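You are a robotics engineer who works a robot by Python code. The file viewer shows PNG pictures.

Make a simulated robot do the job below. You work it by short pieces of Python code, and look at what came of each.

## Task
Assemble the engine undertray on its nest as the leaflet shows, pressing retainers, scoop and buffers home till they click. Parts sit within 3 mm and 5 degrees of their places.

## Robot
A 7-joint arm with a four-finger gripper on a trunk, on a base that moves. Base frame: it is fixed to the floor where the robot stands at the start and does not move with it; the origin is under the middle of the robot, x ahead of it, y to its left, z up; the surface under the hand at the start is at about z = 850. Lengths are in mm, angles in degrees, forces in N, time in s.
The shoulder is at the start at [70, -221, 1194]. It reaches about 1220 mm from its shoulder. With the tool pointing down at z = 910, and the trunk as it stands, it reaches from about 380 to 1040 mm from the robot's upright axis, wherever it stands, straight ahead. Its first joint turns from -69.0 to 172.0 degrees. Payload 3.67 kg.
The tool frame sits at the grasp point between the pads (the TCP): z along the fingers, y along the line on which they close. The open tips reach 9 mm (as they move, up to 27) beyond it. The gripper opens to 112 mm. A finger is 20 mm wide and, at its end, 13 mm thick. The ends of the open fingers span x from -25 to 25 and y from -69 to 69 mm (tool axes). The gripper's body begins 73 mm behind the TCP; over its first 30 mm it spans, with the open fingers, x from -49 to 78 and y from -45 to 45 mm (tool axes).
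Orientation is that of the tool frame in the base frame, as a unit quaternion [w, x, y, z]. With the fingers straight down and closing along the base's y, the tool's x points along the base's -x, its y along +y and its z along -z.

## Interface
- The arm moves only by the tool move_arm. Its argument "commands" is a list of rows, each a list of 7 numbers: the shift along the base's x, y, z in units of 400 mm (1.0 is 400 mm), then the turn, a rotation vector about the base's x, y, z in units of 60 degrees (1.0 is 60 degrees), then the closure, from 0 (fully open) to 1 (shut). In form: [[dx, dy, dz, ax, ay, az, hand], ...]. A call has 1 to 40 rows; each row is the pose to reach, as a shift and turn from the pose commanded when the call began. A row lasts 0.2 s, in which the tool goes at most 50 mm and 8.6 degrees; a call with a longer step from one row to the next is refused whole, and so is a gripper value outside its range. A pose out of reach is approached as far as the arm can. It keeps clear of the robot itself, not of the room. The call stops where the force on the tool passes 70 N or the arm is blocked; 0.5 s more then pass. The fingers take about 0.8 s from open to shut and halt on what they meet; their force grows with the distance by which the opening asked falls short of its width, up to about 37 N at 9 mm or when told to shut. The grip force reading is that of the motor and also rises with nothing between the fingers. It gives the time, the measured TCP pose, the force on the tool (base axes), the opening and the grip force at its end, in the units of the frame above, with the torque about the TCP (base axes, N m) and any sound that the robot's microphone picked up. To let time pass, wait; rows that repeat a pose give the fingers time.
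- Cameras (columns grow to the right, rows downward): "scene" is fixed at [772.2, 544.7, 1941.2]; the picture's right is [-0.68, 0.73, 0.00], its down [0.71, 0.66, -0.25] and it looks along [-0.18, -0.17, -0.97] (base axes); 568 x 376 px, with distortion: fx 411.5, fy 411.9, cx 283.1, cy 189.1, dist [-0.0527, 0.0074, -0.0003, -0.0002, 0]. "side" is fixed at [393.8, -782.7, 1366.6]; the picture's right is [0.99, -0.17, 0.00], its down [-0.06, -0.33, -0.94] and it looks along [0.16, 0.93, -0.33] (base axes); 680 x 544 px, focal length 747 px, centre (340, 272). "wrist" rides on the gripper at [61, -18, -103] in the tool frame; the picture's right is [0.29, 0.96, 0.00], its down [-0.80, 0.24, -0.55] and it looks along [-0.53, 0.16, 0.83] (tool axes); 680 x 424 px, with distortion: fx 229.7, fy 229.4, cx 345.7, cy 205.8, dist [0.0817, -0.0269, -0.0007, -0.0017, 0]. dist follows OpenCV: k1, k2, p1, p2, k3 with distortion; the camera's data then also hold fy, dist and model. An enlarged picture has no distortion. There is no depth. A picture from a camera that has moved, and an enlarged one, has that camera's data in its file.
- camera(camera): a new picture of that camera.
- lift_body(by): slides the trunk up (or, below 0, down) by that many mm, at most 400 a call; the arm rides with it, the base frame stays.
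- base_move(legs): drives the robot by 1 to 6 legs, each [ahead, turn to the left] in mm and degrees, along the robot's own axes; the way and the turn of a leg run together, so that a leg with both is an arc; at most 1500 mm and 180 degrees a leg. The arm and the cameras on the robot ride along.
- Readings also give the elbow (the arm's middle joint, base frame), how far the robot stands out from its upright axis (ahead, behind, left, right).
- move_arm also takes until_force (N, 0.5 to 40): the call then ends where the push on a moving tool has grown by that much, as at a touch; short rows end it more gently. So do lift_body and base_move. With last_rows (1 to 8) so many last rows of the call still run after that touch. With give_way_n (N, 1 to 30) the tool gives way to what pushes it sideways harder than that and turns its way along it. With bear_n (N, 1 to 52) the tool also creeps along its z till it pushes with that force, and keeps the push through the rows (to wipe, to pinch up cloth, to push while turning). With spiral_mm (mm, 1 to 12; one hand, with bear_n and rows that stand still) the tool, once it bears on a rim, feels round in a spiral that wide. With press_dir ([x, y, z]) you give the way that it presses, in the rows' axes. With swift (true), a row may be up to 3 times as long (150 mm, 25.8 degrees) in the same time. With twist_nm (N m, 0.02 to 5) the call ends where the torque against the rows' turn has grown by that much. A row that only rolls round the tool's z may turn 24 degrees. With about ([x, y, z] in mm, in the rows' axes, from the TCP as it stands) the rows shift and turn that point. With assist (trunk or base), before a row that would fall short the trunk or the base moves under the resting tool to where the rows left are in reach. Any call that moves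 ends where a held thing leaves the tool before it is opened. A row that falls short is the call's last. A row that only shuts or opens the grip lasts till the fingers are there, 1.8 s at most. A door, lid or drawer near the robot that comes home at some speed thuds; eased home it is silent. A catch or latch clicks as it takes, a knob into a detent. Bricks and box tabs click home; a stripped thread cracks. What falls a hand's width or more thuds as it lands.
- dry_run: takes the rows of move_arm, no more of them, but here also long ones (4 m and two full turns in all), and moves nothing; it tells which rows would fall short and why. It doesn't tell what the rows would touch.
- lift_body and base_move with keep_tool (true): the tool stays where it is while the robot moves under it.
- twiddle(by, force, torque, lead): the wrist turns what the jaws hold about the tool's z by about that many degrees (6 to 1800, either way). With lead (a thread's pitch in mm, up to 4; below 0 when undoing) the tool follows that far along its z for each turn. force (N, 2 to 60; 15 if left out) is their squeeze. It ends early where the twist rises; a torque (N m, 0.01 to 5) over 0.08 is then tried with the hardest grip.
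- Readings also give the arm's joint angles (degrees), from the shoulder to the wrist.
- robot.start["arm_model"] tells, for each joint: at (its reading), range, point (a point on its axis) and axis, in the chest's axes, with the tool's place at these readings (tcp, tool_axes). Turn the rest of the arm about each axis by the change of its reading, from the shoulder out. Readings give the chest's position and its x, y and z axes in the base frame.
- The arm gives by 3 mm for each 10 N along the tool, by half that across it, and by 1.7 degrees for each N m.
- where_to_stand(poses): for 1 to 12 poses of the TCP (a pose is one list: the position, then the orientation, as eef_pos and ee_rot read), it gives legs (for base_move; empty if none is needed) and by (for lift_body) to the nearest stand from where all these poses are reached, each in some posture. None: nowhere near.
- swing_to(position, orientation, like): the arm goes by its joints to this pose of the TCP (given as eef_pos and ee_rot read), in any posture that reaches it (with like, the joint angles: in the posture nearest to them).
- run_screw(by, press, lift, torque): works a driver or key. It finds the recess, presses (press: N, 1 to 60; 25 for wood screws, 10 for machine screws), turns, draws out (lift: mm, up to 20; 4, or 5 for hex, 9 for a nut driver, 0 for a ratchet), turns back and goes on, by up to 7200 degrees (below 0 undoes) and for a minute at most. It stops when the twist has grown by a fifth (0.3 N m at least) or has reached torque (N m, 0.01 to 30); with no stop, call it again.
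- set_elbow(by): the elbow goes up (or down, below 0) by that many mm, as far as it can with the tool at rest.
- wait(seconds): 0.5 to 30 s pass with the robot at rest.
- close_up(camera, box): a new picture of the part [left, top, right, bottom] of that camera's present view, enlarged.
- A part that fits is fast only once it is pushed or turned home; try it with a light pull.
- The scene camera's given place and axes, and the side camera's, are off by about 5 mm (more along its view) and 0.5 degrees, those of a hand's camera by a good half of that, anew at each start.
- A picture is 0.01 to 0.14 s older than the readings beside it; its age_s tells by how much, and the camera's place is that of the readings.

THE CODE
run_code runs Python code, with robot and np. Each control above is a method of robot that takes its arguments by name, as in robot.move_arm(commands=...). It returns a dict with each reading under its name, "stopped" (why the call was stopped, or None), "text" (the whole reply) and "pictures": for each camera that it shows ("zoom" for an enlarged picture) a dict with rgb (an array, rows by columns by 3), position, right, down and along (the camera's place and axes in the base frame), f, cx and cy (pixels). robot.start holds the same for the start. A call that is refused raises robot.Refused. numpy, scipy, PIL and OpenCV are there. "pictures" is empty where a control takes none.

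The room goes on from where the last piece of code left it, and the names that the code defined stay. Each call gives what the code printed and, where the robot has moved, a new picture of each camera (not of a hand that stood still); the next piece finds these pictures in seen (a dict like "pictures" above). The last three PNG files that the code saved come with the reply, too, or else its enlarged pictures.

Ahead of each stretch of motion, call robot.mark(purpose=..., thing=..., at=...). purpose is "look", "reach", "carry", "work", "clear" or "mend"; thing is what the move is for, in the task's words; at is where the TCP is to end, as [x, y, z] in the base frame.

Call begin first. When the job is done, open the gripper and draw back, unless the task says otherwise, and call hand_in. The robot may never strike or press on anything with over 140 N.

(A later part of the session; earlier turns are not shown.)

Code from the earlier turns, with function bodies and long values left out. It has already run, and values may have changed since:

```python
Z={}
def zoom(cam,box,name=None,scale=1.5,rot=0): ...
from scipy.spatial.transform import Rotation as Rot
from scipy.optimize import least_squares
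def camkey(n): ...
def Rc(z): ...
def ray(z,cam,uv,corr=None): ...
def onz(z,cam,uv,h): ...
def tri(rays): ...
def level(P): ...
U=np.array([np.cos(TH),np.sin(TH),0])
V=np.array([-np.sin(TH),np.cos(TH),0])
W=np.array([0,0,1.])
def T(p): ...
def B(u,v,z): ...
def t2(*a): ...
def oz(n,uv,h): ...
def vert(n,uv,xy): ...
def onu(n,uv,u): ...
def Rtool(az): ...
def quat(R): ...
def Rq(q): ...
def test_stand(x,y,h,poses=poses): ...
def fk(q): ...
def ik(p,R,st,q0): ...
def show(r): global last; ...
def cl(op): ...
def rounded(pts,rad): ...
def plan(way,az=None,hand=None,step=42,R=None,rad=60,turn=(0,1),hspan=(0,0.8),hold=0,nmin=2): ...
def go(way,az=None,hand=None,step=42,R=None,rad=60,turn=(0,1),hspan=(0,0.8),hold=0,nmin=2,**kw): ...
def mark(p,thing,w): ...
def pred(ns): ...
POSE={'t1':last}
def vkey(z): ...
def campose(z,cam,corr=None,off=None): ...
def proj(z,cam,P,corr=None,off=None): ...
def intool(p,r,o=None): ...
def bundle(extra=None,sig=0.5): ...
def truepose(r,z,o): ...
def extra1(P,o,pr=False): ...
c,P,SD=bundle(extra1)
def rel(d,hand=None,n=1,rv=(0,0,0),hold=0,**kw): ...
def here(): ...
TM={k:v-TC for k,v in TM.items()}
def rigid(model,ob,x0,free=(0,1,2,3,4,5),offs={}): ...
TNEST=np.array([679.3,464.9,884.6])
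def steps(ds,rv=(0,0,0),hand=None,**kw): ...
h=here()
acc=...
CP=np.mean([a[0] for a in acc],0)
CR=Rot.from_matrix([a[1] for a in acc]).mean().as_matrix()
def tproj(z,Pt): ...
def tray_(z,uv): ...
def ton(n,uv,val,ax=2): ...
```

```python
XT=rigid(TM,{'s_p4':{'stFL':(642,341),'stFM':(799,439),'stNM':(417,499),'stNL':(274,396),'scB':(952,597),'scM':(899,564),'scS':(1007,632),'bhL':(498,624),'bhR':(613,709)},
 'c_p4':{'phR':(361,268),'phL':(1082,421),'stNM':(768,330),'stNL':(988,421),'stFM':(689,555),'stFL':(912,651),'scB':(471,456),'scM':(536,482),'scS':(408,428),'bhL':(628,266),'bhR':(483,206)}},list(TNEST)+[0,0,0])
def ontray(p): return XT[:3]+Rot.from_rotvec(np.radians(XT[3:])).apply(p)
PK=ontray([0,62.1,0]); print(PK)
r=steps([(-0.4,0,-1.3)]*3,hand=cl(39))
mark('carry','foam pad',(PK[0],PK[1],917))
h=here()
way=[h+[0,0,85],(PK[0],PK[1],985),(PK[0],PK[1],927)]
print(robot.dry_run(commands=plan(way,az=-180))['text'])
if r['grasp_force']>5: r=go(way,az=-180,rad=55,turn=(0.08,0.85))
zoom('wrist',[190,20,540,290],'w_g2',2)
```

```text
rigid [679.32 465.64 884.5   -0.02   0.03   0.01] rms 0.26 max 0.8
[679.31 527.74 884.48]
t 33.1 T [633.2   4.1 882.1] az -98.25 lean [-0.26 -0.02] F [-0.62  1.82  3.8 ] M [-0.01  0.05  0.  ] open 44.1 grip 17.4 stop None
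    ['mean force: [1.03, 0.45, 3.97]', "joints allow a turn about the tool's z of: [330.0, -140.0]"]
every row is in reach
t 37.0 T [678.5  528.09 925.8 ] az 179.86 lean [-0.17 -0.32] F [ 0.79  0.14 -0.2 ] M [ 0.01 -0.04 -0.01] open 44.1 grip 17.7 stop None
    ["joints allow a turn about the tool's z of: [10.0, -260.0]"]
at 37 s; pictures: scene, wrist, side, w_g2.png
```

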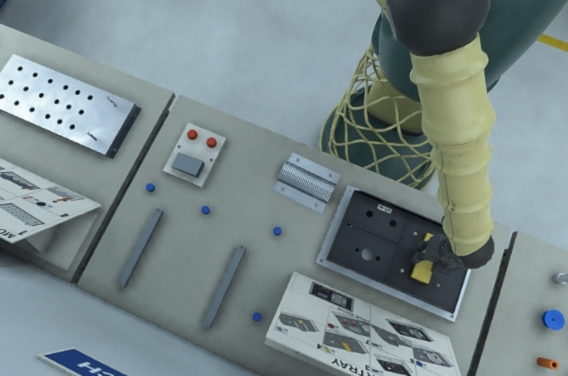

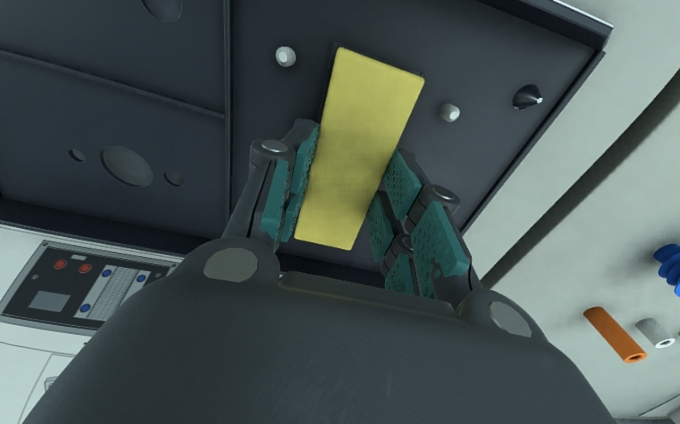

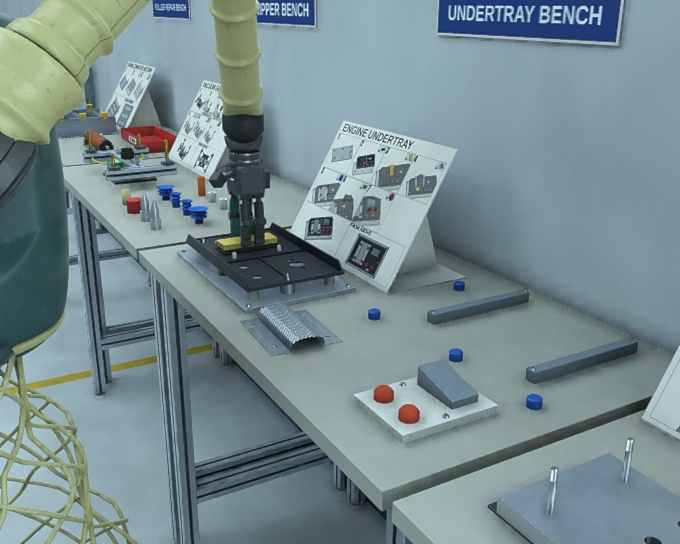

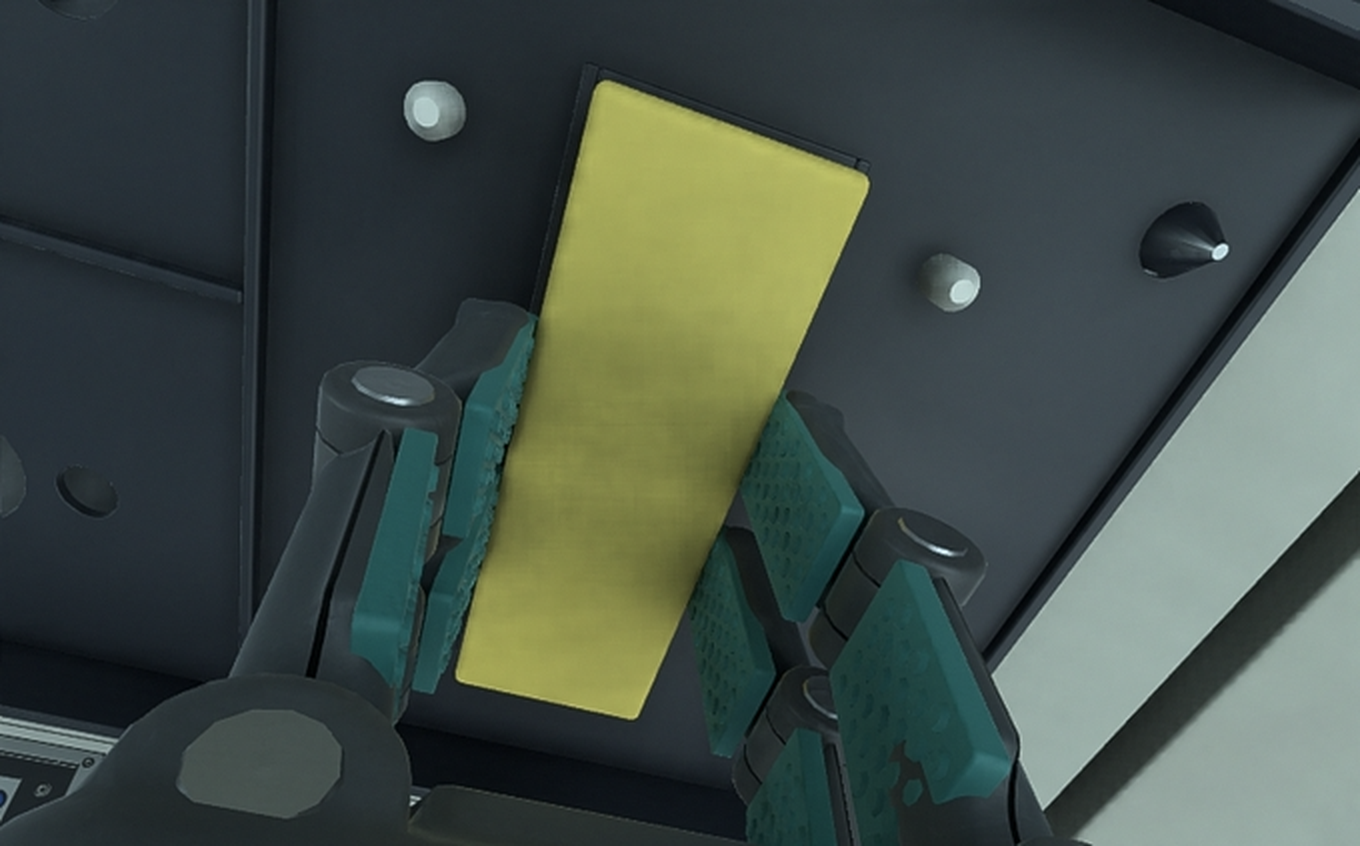

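```python
M=np.array([U,V,W]).T
TM.update({'stNM':np.array([-50,15.1,12.]),'stNL':np.array([-50,109.1,12.]),'stFM':np.array([50,15.1,12.]),'stFL':np.array([50,109.1,12.]),'scB':np.array([45,-78,0.]),'scM':np.array([45,-50,0.]),'scS':np.array([45,-106,0.]),'bhL':np.array([-55,-45,0.]),'bhR':np.array([-55,-110,0.])})
K={k:ontray(v) for k,v in TM.items()}
for k in ['pinL','pinR','nbNR','nbNL','nbFR','nbFL','hbL','hbR','hcFL','hcFR','hcNL','hcNR','B1','B2','R1','R2','R3','R4','rbNL','rbNR','shNL','shNR','shFL','shFR']: K[k]=T(P[k])
def locate(ob,r=None,sig=0.6):
    """tool pose in the bench frame from wrist picture points"""
    r=r or last; p0=T(np.array(r['eef_pos'])); R0=M.T@Rq(r['ee_rot'])
    def f(x):
        R=Rot.from_rotvec(np.radians(x[3:])).as_matrix()@R0
        e=[(tproj(Z[n],R.T@(K[k]-p0-x[:3]))-np.array(uv)/2)/sig for n,o in ob.items() for k,uv in o.items()]
        return np.concatenate(e+[x[:3]/1.2,x[3:]/0.2])
    s=least_squares(f,np.zeros(6),loss='soft_l1',f_scale=1.5); x=s.x
    R=Rot.from_rotvec(np.radians(x[3:])).as_matrix()@R0
    print('tool',p0+x[:3],'d',x,'az %.2f'%np.degrees(np.arctan2(R[1,0],R[0,0])),'lean',np.degrees(R[:2,2]),'res',(s.fun[:-6]*sig).round(1))
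    return p0+x[:3],R
tp,tR=locate({'w_g2':{'stNM':(426,112),'stNL':(961,291),'pinL':(1220,251),'scM':(87,491)}})
cs=np.array([ton('w_g2',a,20.8) for a in [(598,77),(873,180),(637,721),(454,681)]]); print(cs)
cw=tp+cs@tR.T; print(cw,cw.mean(0),PK)
print('rim corners',[tp+tR@ton('w_g2',a,tp[2]-888.5) for a in [(584,62),(871,162)]])
zoom('side',[205,215,305,275],'s_g2',2)
```

```text
tool [678.   527.13 925.98] d [-0.5  -0.96  0.18 -0.2  -0.07 -0.06] az 179.80 lean [-0.1  -0.51] res [-0.2 -0.4  1.2  0.6 -0.8 -0.2  0.   0.2]
[[ 60.49 -21.61  20.8 ]
 [ 60.02  21.8   20.8 ]
 [-58.84  21.63  20.8 ]
 [-58.82 -22.07  20.8 ]]
[[617.4  505.54 905.48]
 [618.01 548.95 905.09]
 [736.87 548.36 904.89]
 [736.7  504.67 905.28]] [677.25 526.88 905.18] [679.31 527.74 884.48]
rim corners [array([616.23, 502.3 , 888.83]), array([615.85, 552.49, 888.38])]
at 37 s; pictures: s_g2.png
```

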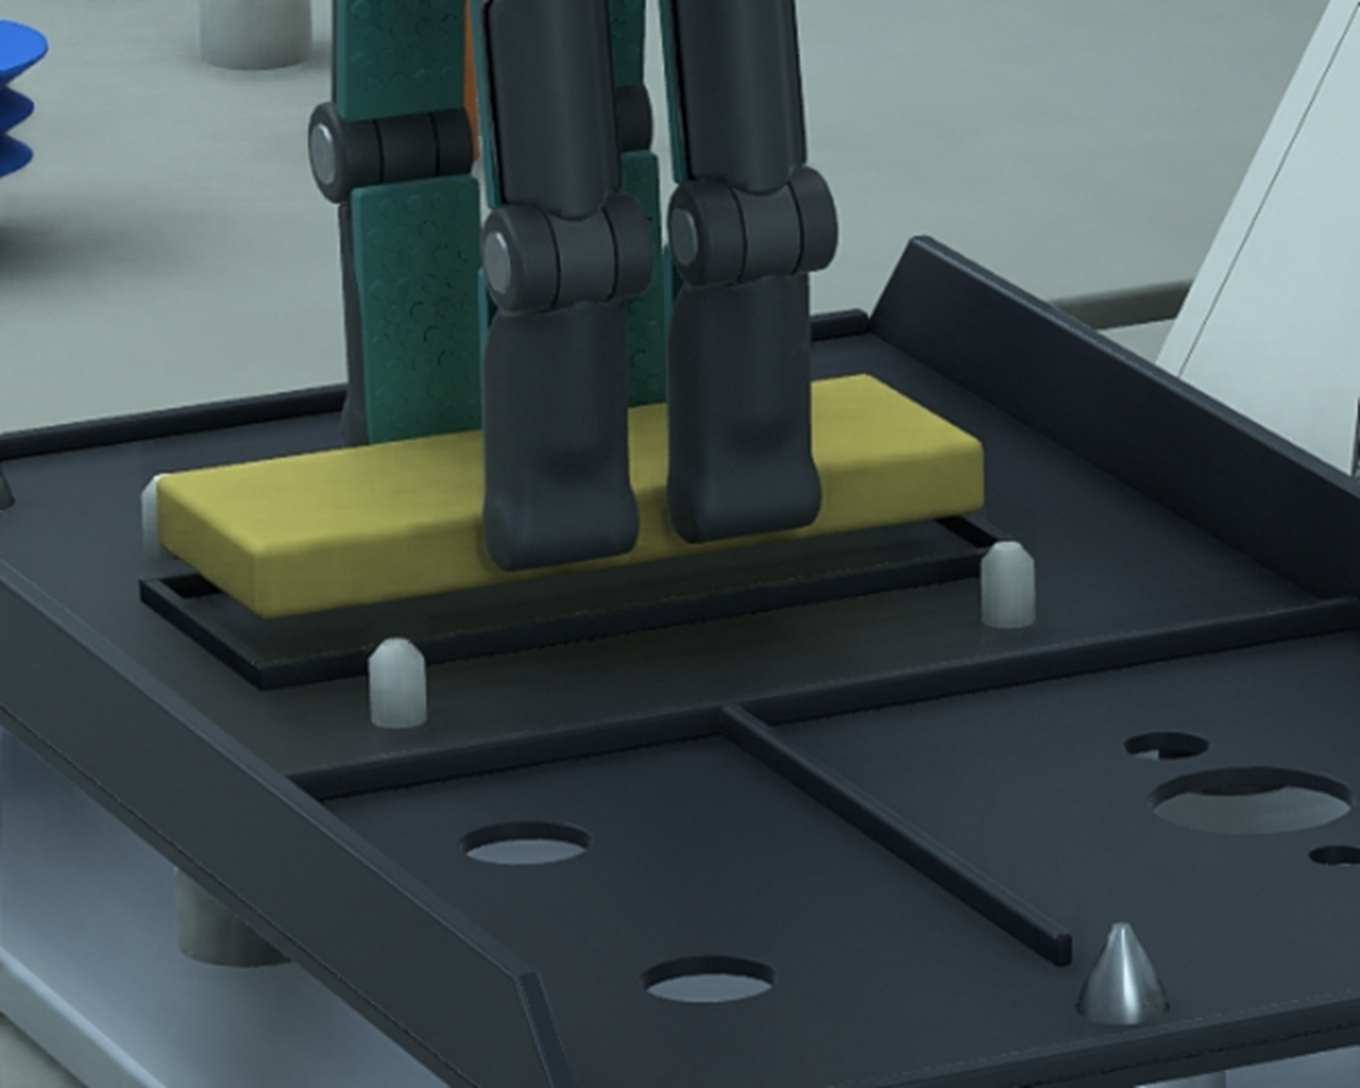

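```python
r=steps([(2.0,0.6,-z) for z in (1.5,3,5,7,8.5,9.5)],rv=(0.3,0,0.35),until_force=8)
zoom('wrist',[190,20,540,290],'w_g3',2)
zoom('side',[205,215,305,275],'s_g3',1.5)
```

```text
t 38.5 T [680.58 527.97 919.5 ] az -179.80 lean [0.6  0.13] F [-1.3   1.11  6.  ] M [-0.01 -0.23  0.05] open 44.1 grip 17.8 stop None
    ["joints allow a turn about the tool's z of: [10.0, -260.0]"]
at 38 s; pictures: scene, wrist, side, w_g3.png, s_g3.png
```

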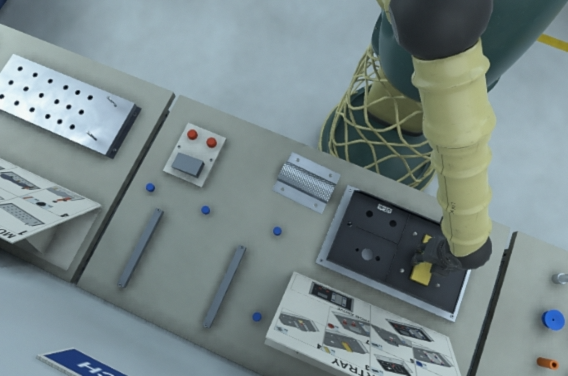

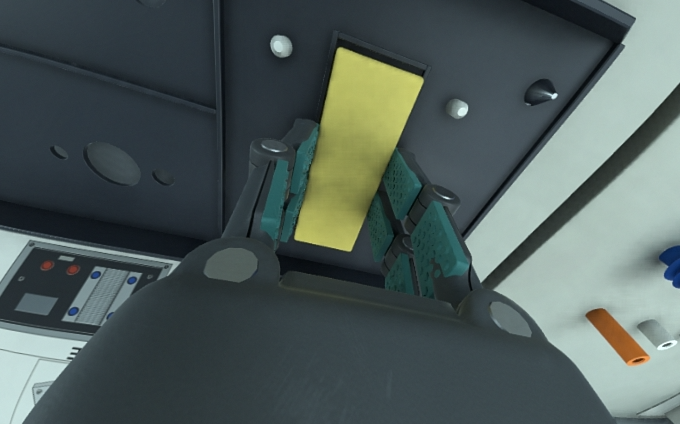

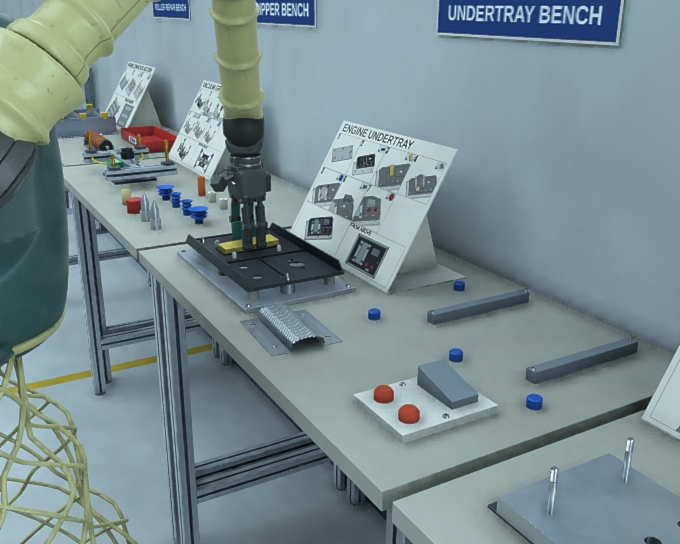

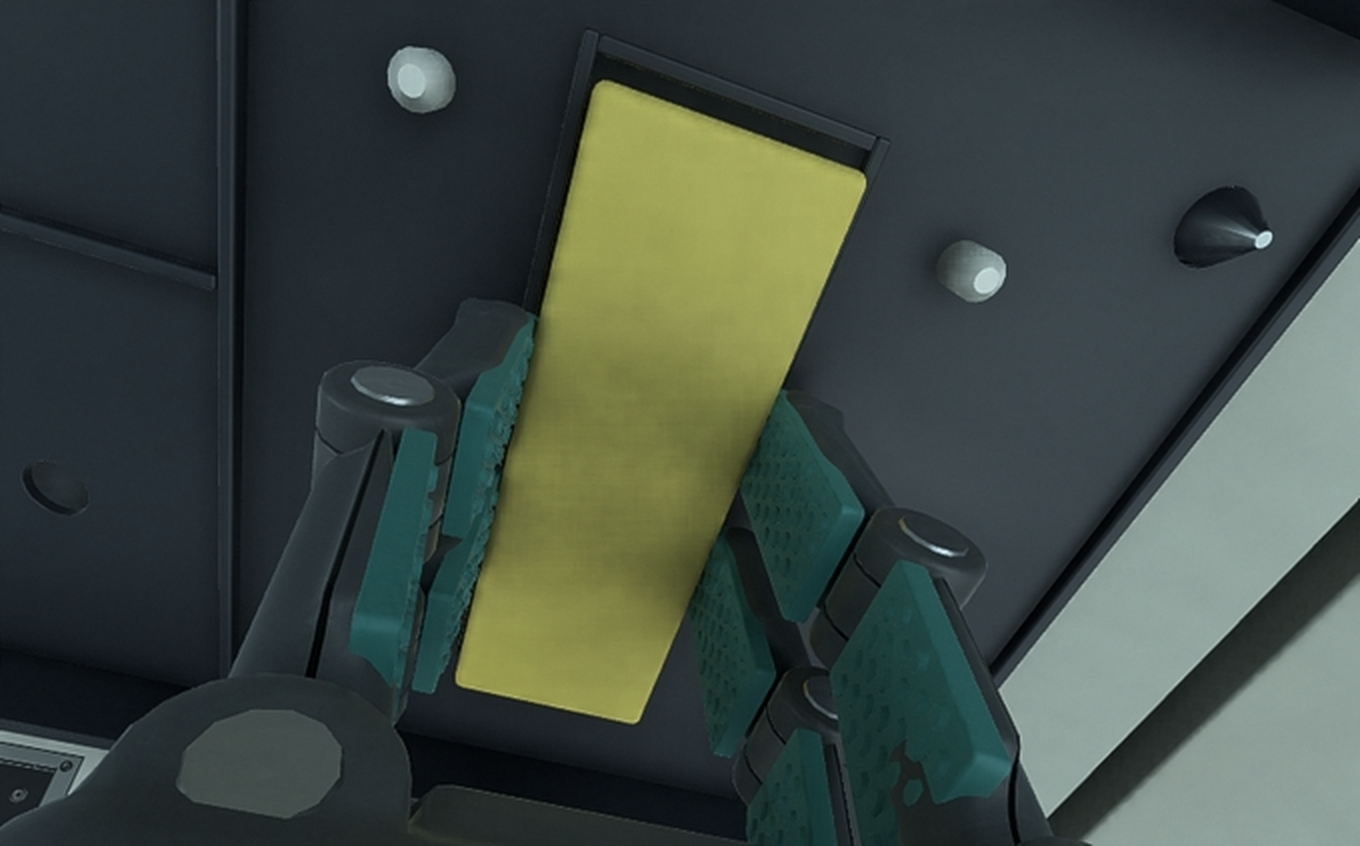

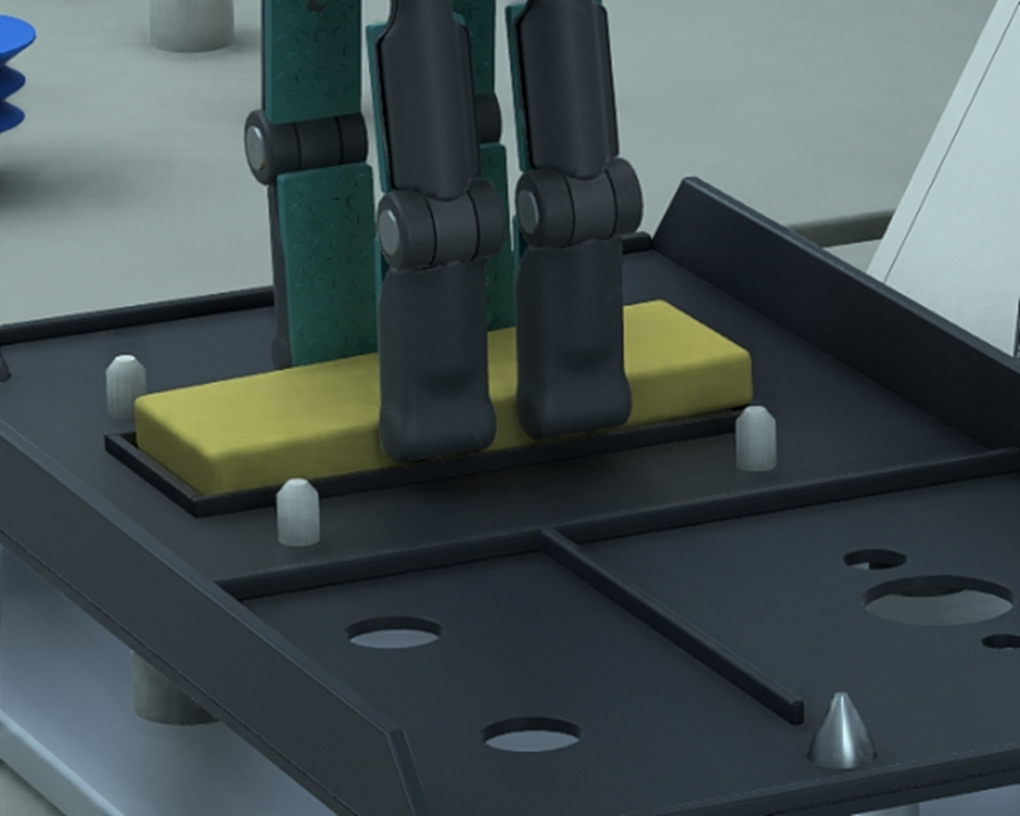

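```python
tp,tR=locate({'w_g3':{'stNM':(411,81),'stNL':(987,280),'pinL':(1264,238),'scM':(56,487)}})
cs=np.array([ton('w_g3',a,zz) for a,zz in [((598,77),21.5),((869,179),21.5),((638,724),20),((454,685),20)]])
cw=tp+cs@tR.T; print(cw,cw.mean(0),PK)
print('rim inner',[tp+tR@ton('w_g3',a,tp[2]-888.5) for a in [(597,51),(871,152)]])
d=PK-cw.mean(0); d[0]=np.clip(d[0],-2.3,-1.4); print(d)
r=steps([(d[0]*.5,0,0.8),(d[0],0,0.8),(d[0],0,0),(d[0],0,-0.3)])
zoom('side',[205,215,305,275],'s_g3',1.5)
```

```text
tool [681.38 528.02 918.58] d [ 0.8   0.05 -0.92 -0.23 -0.15 -0.07] az -179.87 lean [ 0.76 -0.1 ] res [-0.  -0.5  0.8  0.5 -0.8 -0.2  0.1  0.3]
[[621.24 506.21 896.33]
 [621.66 549.22 896.26]
 [740.54 550.02 899.32]
 [740.95 506.28 899.4 ]] [681.1  527.93 897.83] [679.31 527.74 884.48]
rim inner [array([618.36, 504.95, 887.71]), array([618.33, 550.39, 887.63])]
[ -1.79  -0.19 -13.35]
t 39.4 T [680.01 527.86 918.5 ] az -179.67 lean [-0.56  0.1 ] F [0.54 0.02 4.4 ] M [-0.03  0.28  0.04] open 44.1 grip 17.2 stop None
    ["joints allow a turn about the tool's z of: [10.0, -260.0]"]
at 39 s; pictures: scene, wrist, side, s_g3.png
```

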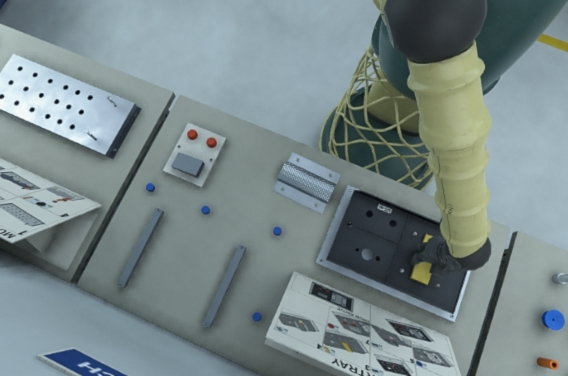

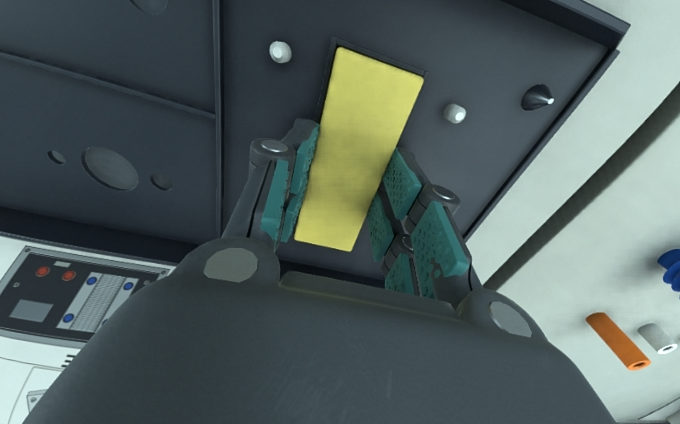

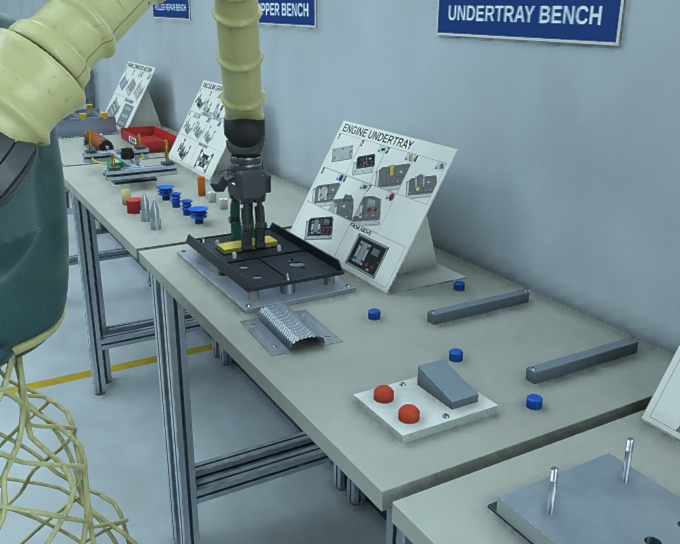

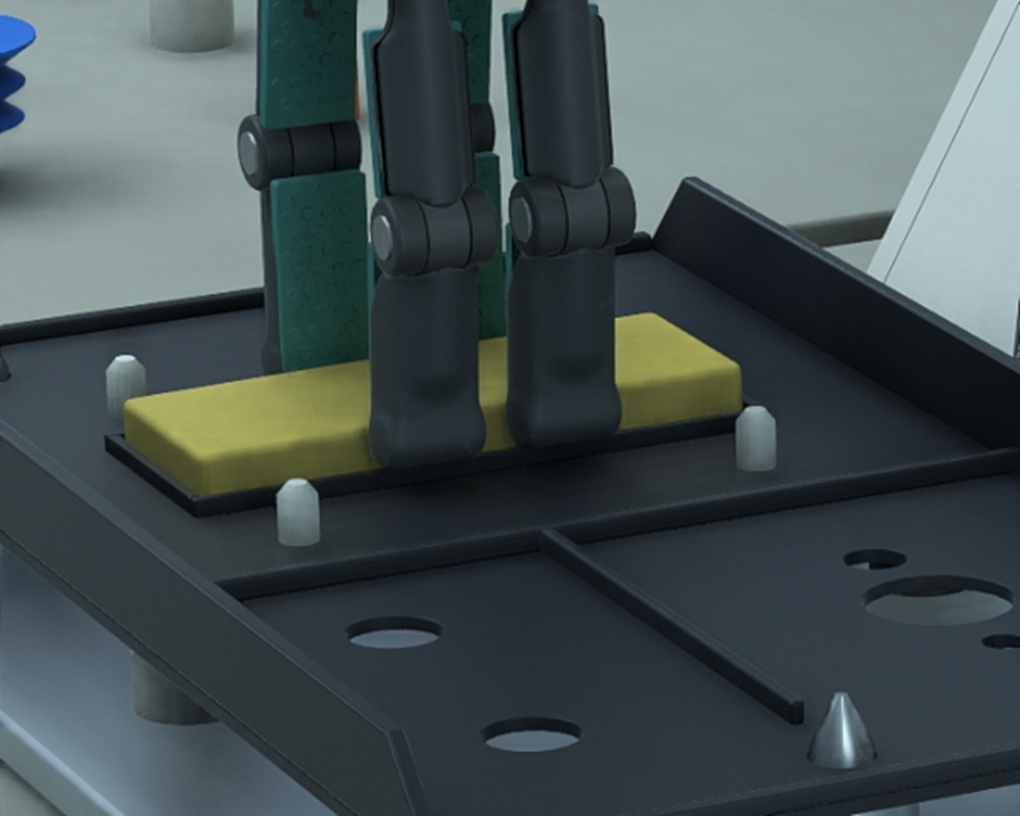

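```python
SH=np.mean([K[k] for k in ('shNL','shNR','shFL','shFR')],0); d=(K['shNL']+K['shFL']-K['shNR']-K['shFR']); shaz=np.degrees(np.arctan2(d[1],d[0]))-180; print(SH,shaz)
d=d/np.linalg.norm(d); e=np.array([d[1],-d[0],0])
b0=T(oz('s_sh2',(626,814),851.5)); 
for a in [(626,814),(1052,722),(624,775),(643,715),(1035,640),(735,657),(935,620),(392,860),(1268,680)]:
    p,dd=ray(Z['s_sh2'],'side',np.array(a)/2); p,dd=T(p),T(dd); q=p+dd*((b0-p)@d)/(dd@d); print(a,round((q-SH)@e,1),round((q-SH)@d,1),round(q[2],1))
mark('clear','foam pad',(680,528,970))
r=rel((0,0,0.3),hand=cl(56),hold=1)
mark('reach','heat shield',(SH[0],SH[1],878))
h=here()
r=go([h+[0,0,60],(SH[0],SH[1],965),(SH[0],SH[1],878)],az=shaz,hand=cl(80),rad=45,turn=(0.1,0.8),hspan=(0.1,0.6))
zoom('wrist',[150,0,580,290],'w_h1',2)
zoom('side',[205,220,350,360],'s_h1',2)
```

```text
[601.8  170.82 851.77] -93.21832807152545
(626, 814) -30.4 -75.5 851.5
(1052, 722) 29.7 -75.5 852.2
(624, 775) -30.6 -75.5 857.0
(643, 715) -27.9 -75.5 864.9
(1035, 640) 27.3 -75.5 864.4
(735, 657) -15.1 -75.5 870.4
(935, 620) 13.0 -75.5 870.1
(392, 860) -62.4 -75.5 851.7
(1268, 680) 61.3 -75.5 851.9
t 40.5 T [680.54 527.56 915.8 ] az -179.67 lean [-0.05  0.36] F [-0.44 -0.05  0.2 ] M [-0.03  0.02 -0.02] open 55.6 grip 0.2 stop None
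    ["joints allow a turn about the tool's z of: [10.0, -260.0]"]
t 44.4 T [602.99 170.6  879.1 ] az -93.44 lean [ 0.16 -0.03] F [-0.44 -0.05  0.3 ] M [ 0.01  0.03 -0.02] open 80.0 grip 0.0 stop None
    ["joints allow a turn about the tool's z of: [310.0, -160.0]"]
at 44 s; pictures: scene, wrist, side, w_h1.png, s_h1.png
```

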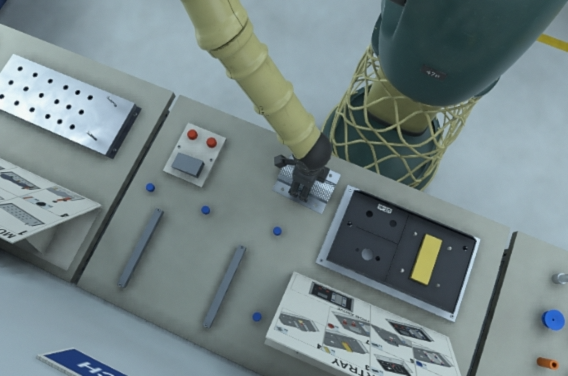

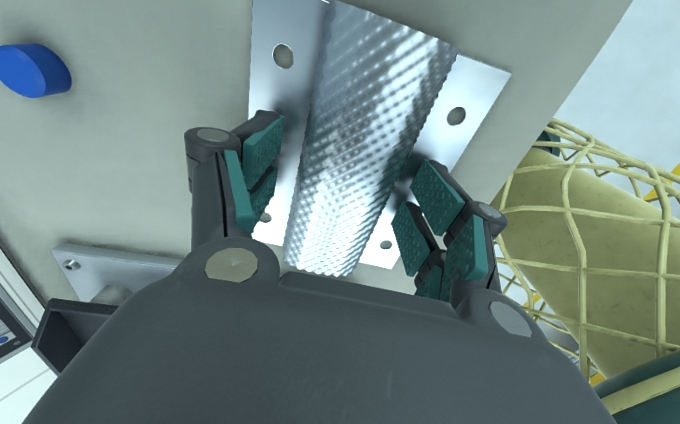

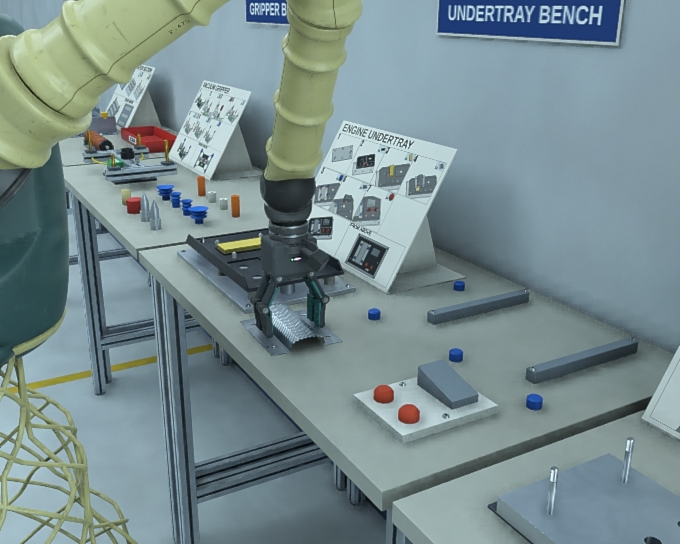

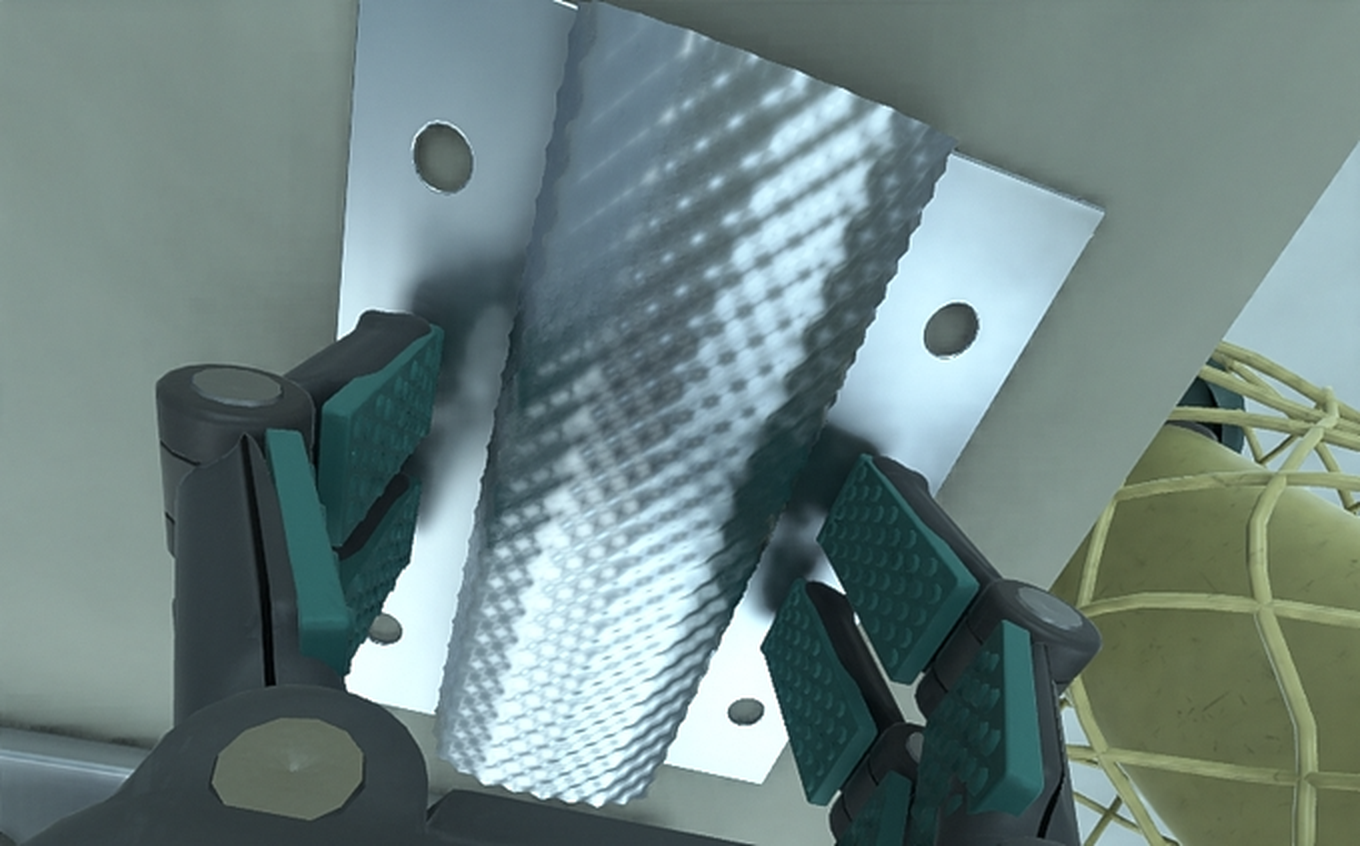

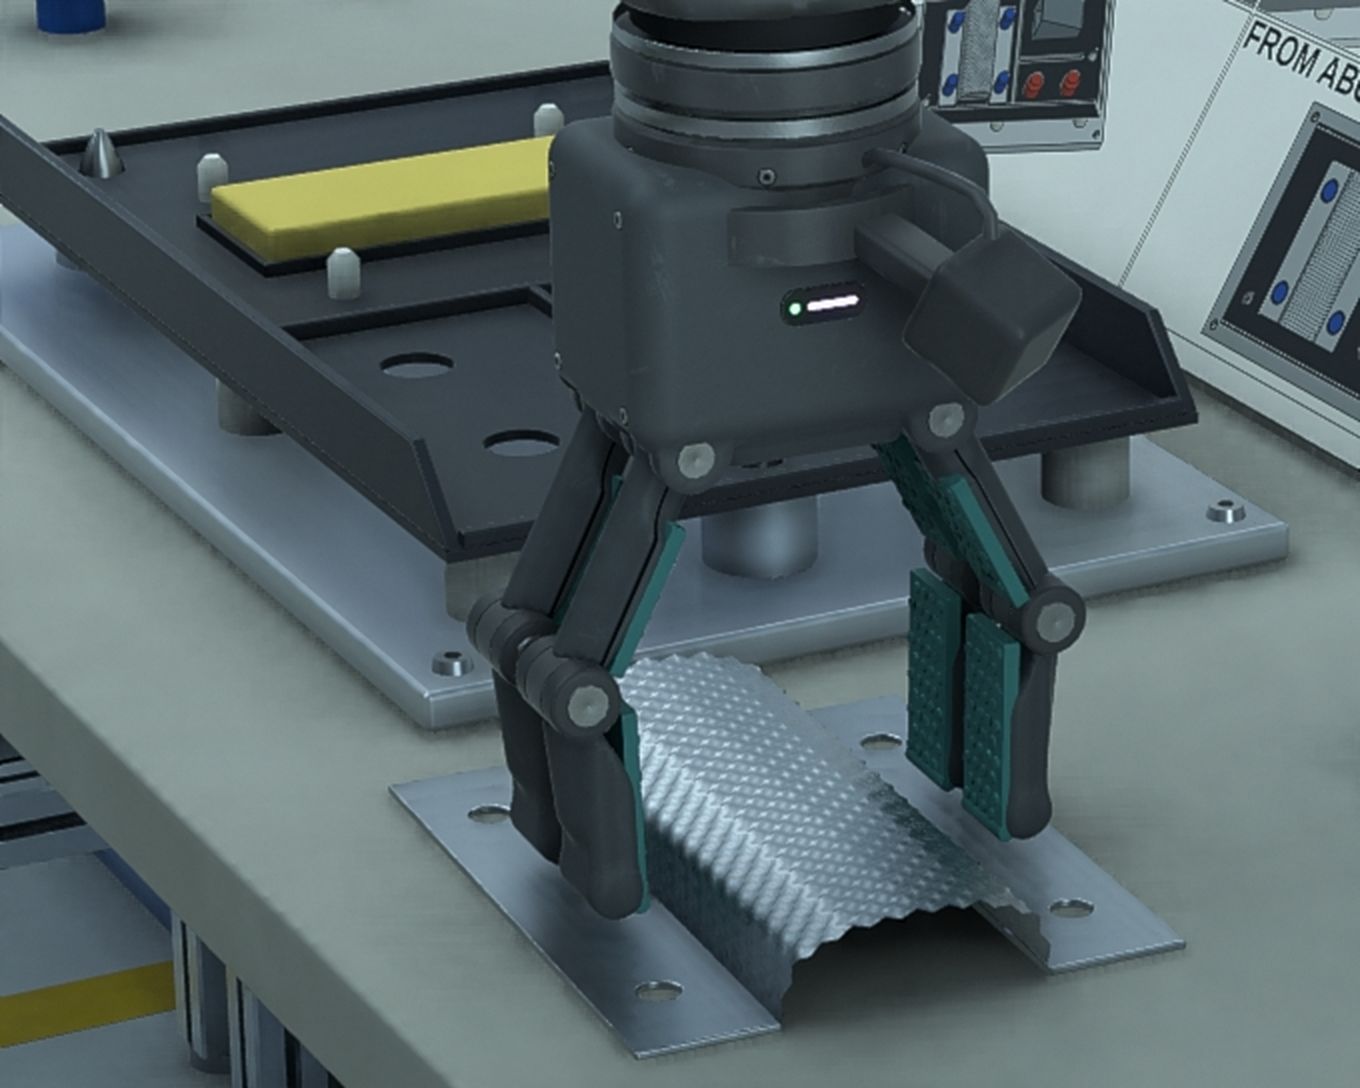

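```python
tp,tR=locate({'w_h1':{'shFR':(442,157),'shNR':(951,330),'shNL':(746,712),'shFL':(384,630)}})
d=np.array([SH[0],SH[1],877.8])-tp; d[1]=0
r=steps([d]*3,hand=cl(54))
mark('carry','heat shield',(PK[0],PK[1],912))
h=here()
way=[h+[0,0,95],(PK[0],PK[1],980),(PK[0],PK[1],931)]
if r['grasp_force']>8 and r['opening']>55: r=go(way,az=-180,rad=50,turn=(0.08,0.85))
zoom('wrist',[150,0,580,290],'w_h2',2)
zoom('side',[200,212,305,280],'s_h2',2)
```

```text
tool [603.   169.79 879.14] d [ 0.01 -0.81  0.04 -0.03 -0.02  0.02] az -93.42 lean [ 0.18 -0.07] res [ 0.1  0.5  0.2 -0.2  0.3 -0.3 -1.1 -0.2]
t 45.2 T [600.13 171.21 878.3 ] az -93.44 lean [ 0.16 -0.03] F [0.8  0.45 3.1 ] M [ 0.12  0.13 -0.06] open 62.0 grip 29.7 stop None
    ['mean force: [0.02, -0.43, 1.5]', "joints allow a turn about the tool's z of: [310.0, -160.0]"]
t 48.8 T [679.09 527.66 930.7 ] az -179.91 lean [-0.11  0.02] F [-0.35 -0.09 -0.2 ] M [0.01 0.02 0.02] open 62.0 grip 29.6 stop None
    ["joints allow a turn about the tool's z of: [20.0, -260.0]"]
at 49 s; pictures: scene, wrist, side, w_h2.png, s_h2.png
```

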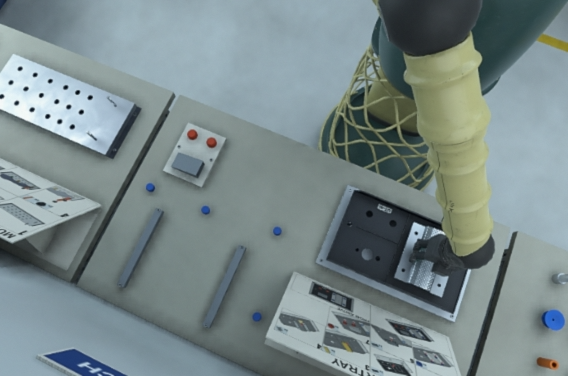

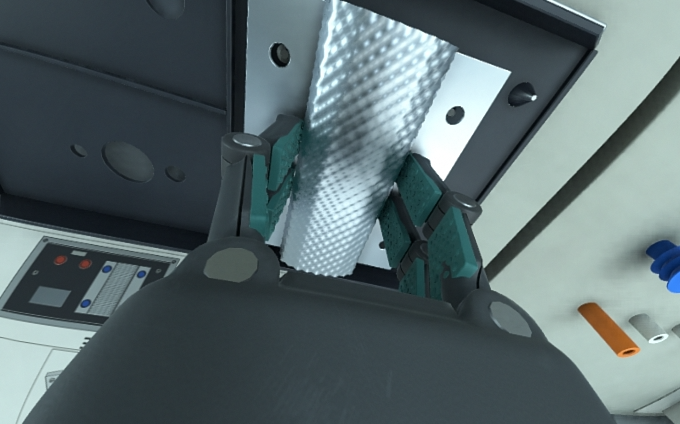

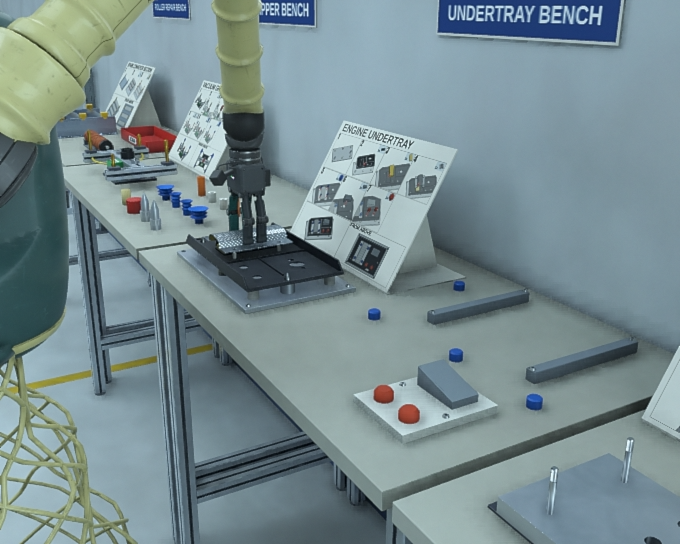

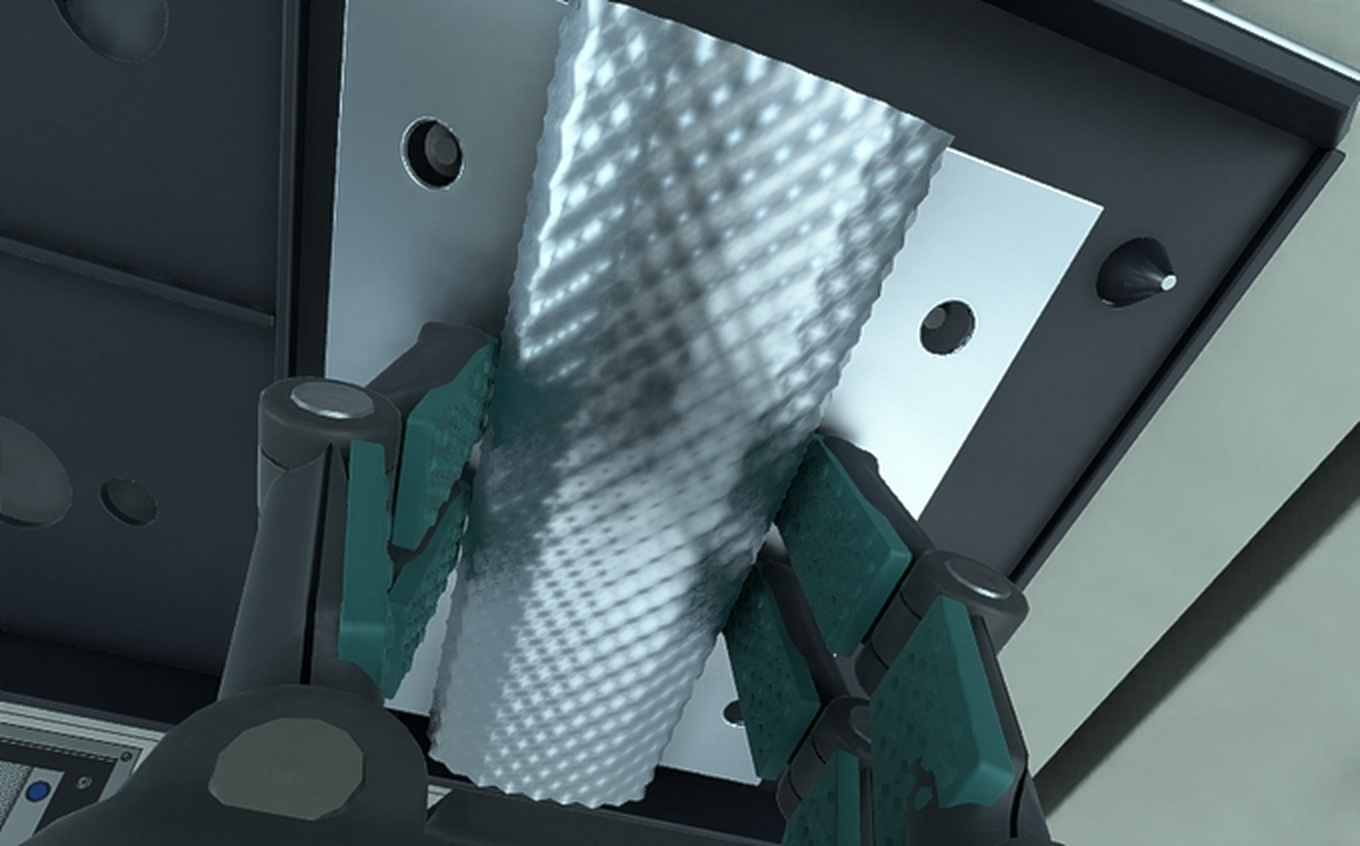

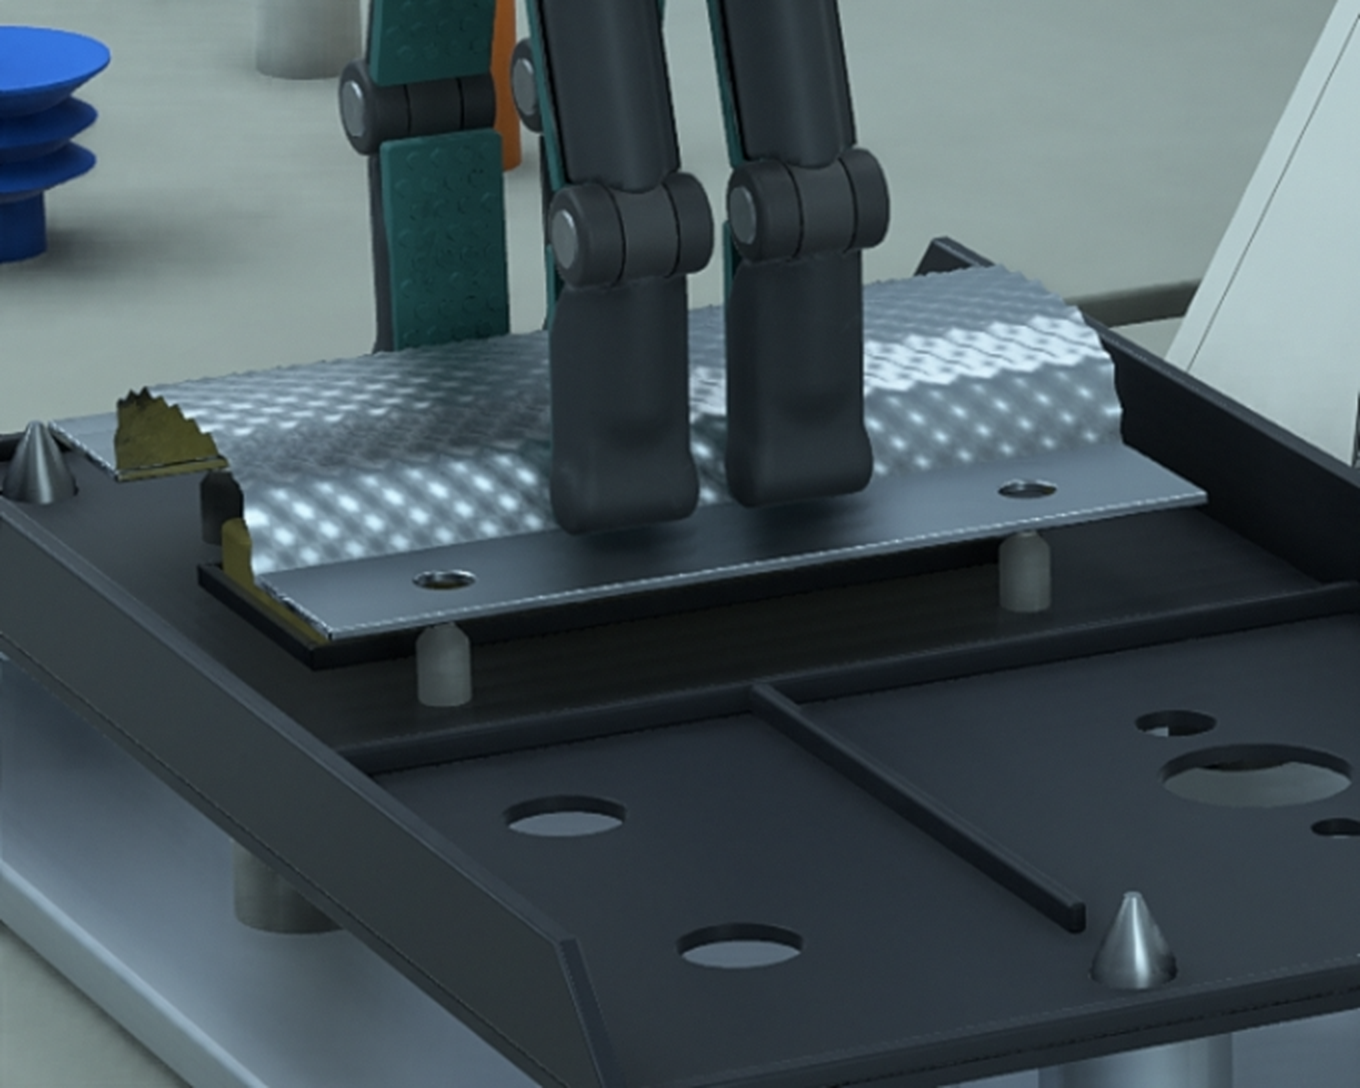

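```python
tp,tR=locate({'w_h2':{'stNM':(440,151),'stNL':(934,318),'pinL':(1168,282),'scM':(129,501)}})
hs=np.array([ton('w_h2',a,26.0) for a in [(433,153),(947,327)]]); print(hs,np.linalg.norm(hs[0]-hs[1]))
hw=tp+hs@tR.T; e=np.array([K['stNM'],K['stNL']])-hw; print(e)
print('side',[T(oz('s_h2',a,hw[0,2]))-K[k] for a,k in (((444,580),'stNM'),((1027,489),'stFM'))])
d=e.mean(0); dz=hw[:,2].mean()-886.3+0.8; print(d,dz)
if np.abs(d[:2]).max()<2:
    r=steps([(d[0]*.8,d[1]*.8,-dz*f) for f in (.15,.35,.55,.72,.86,.95,1)],until_force=8)
zoom('side',[200,212,305,280],'s_h3',1.5)
```

```text
tool [678.59 528.21 929.88] d [-0.5   0.55 -0.82 -0.41 -0.25 -0.1 ] az 179.99 lean [ 0.14 -0.39] res [ 0.7 -0.3  0.1  0.4 -0.4 -0.4 -0.4  0.4]
[[ 49.24 -46.94  26.  ]
 [ 49.4   46.46  26.  ]] 93.40084158702616
[[-0.07 -0.37 -7.56]
 [ 0.04  0.23 -6.97]]
side [array([ 0.37, -1.27,  7.56]), array([ 0.27, -1.21,  7.61])]
[-0.02 -0.07 -7.26] 18.26223046782143
t 50.3 T [679.14 528.39 913.3 ] az -179.80 lean [-0.02 -0.11] F [-1.27 -1.45  3.5 ] M [-0.16 -0.2  -0.05] open 62.0 grip 29.0 stop None
    ["joints allow a turn about the tool's z of: [10.0, -260.0]"]
at 50 s; pictures: scene, wrist, side, s_h3.png
```

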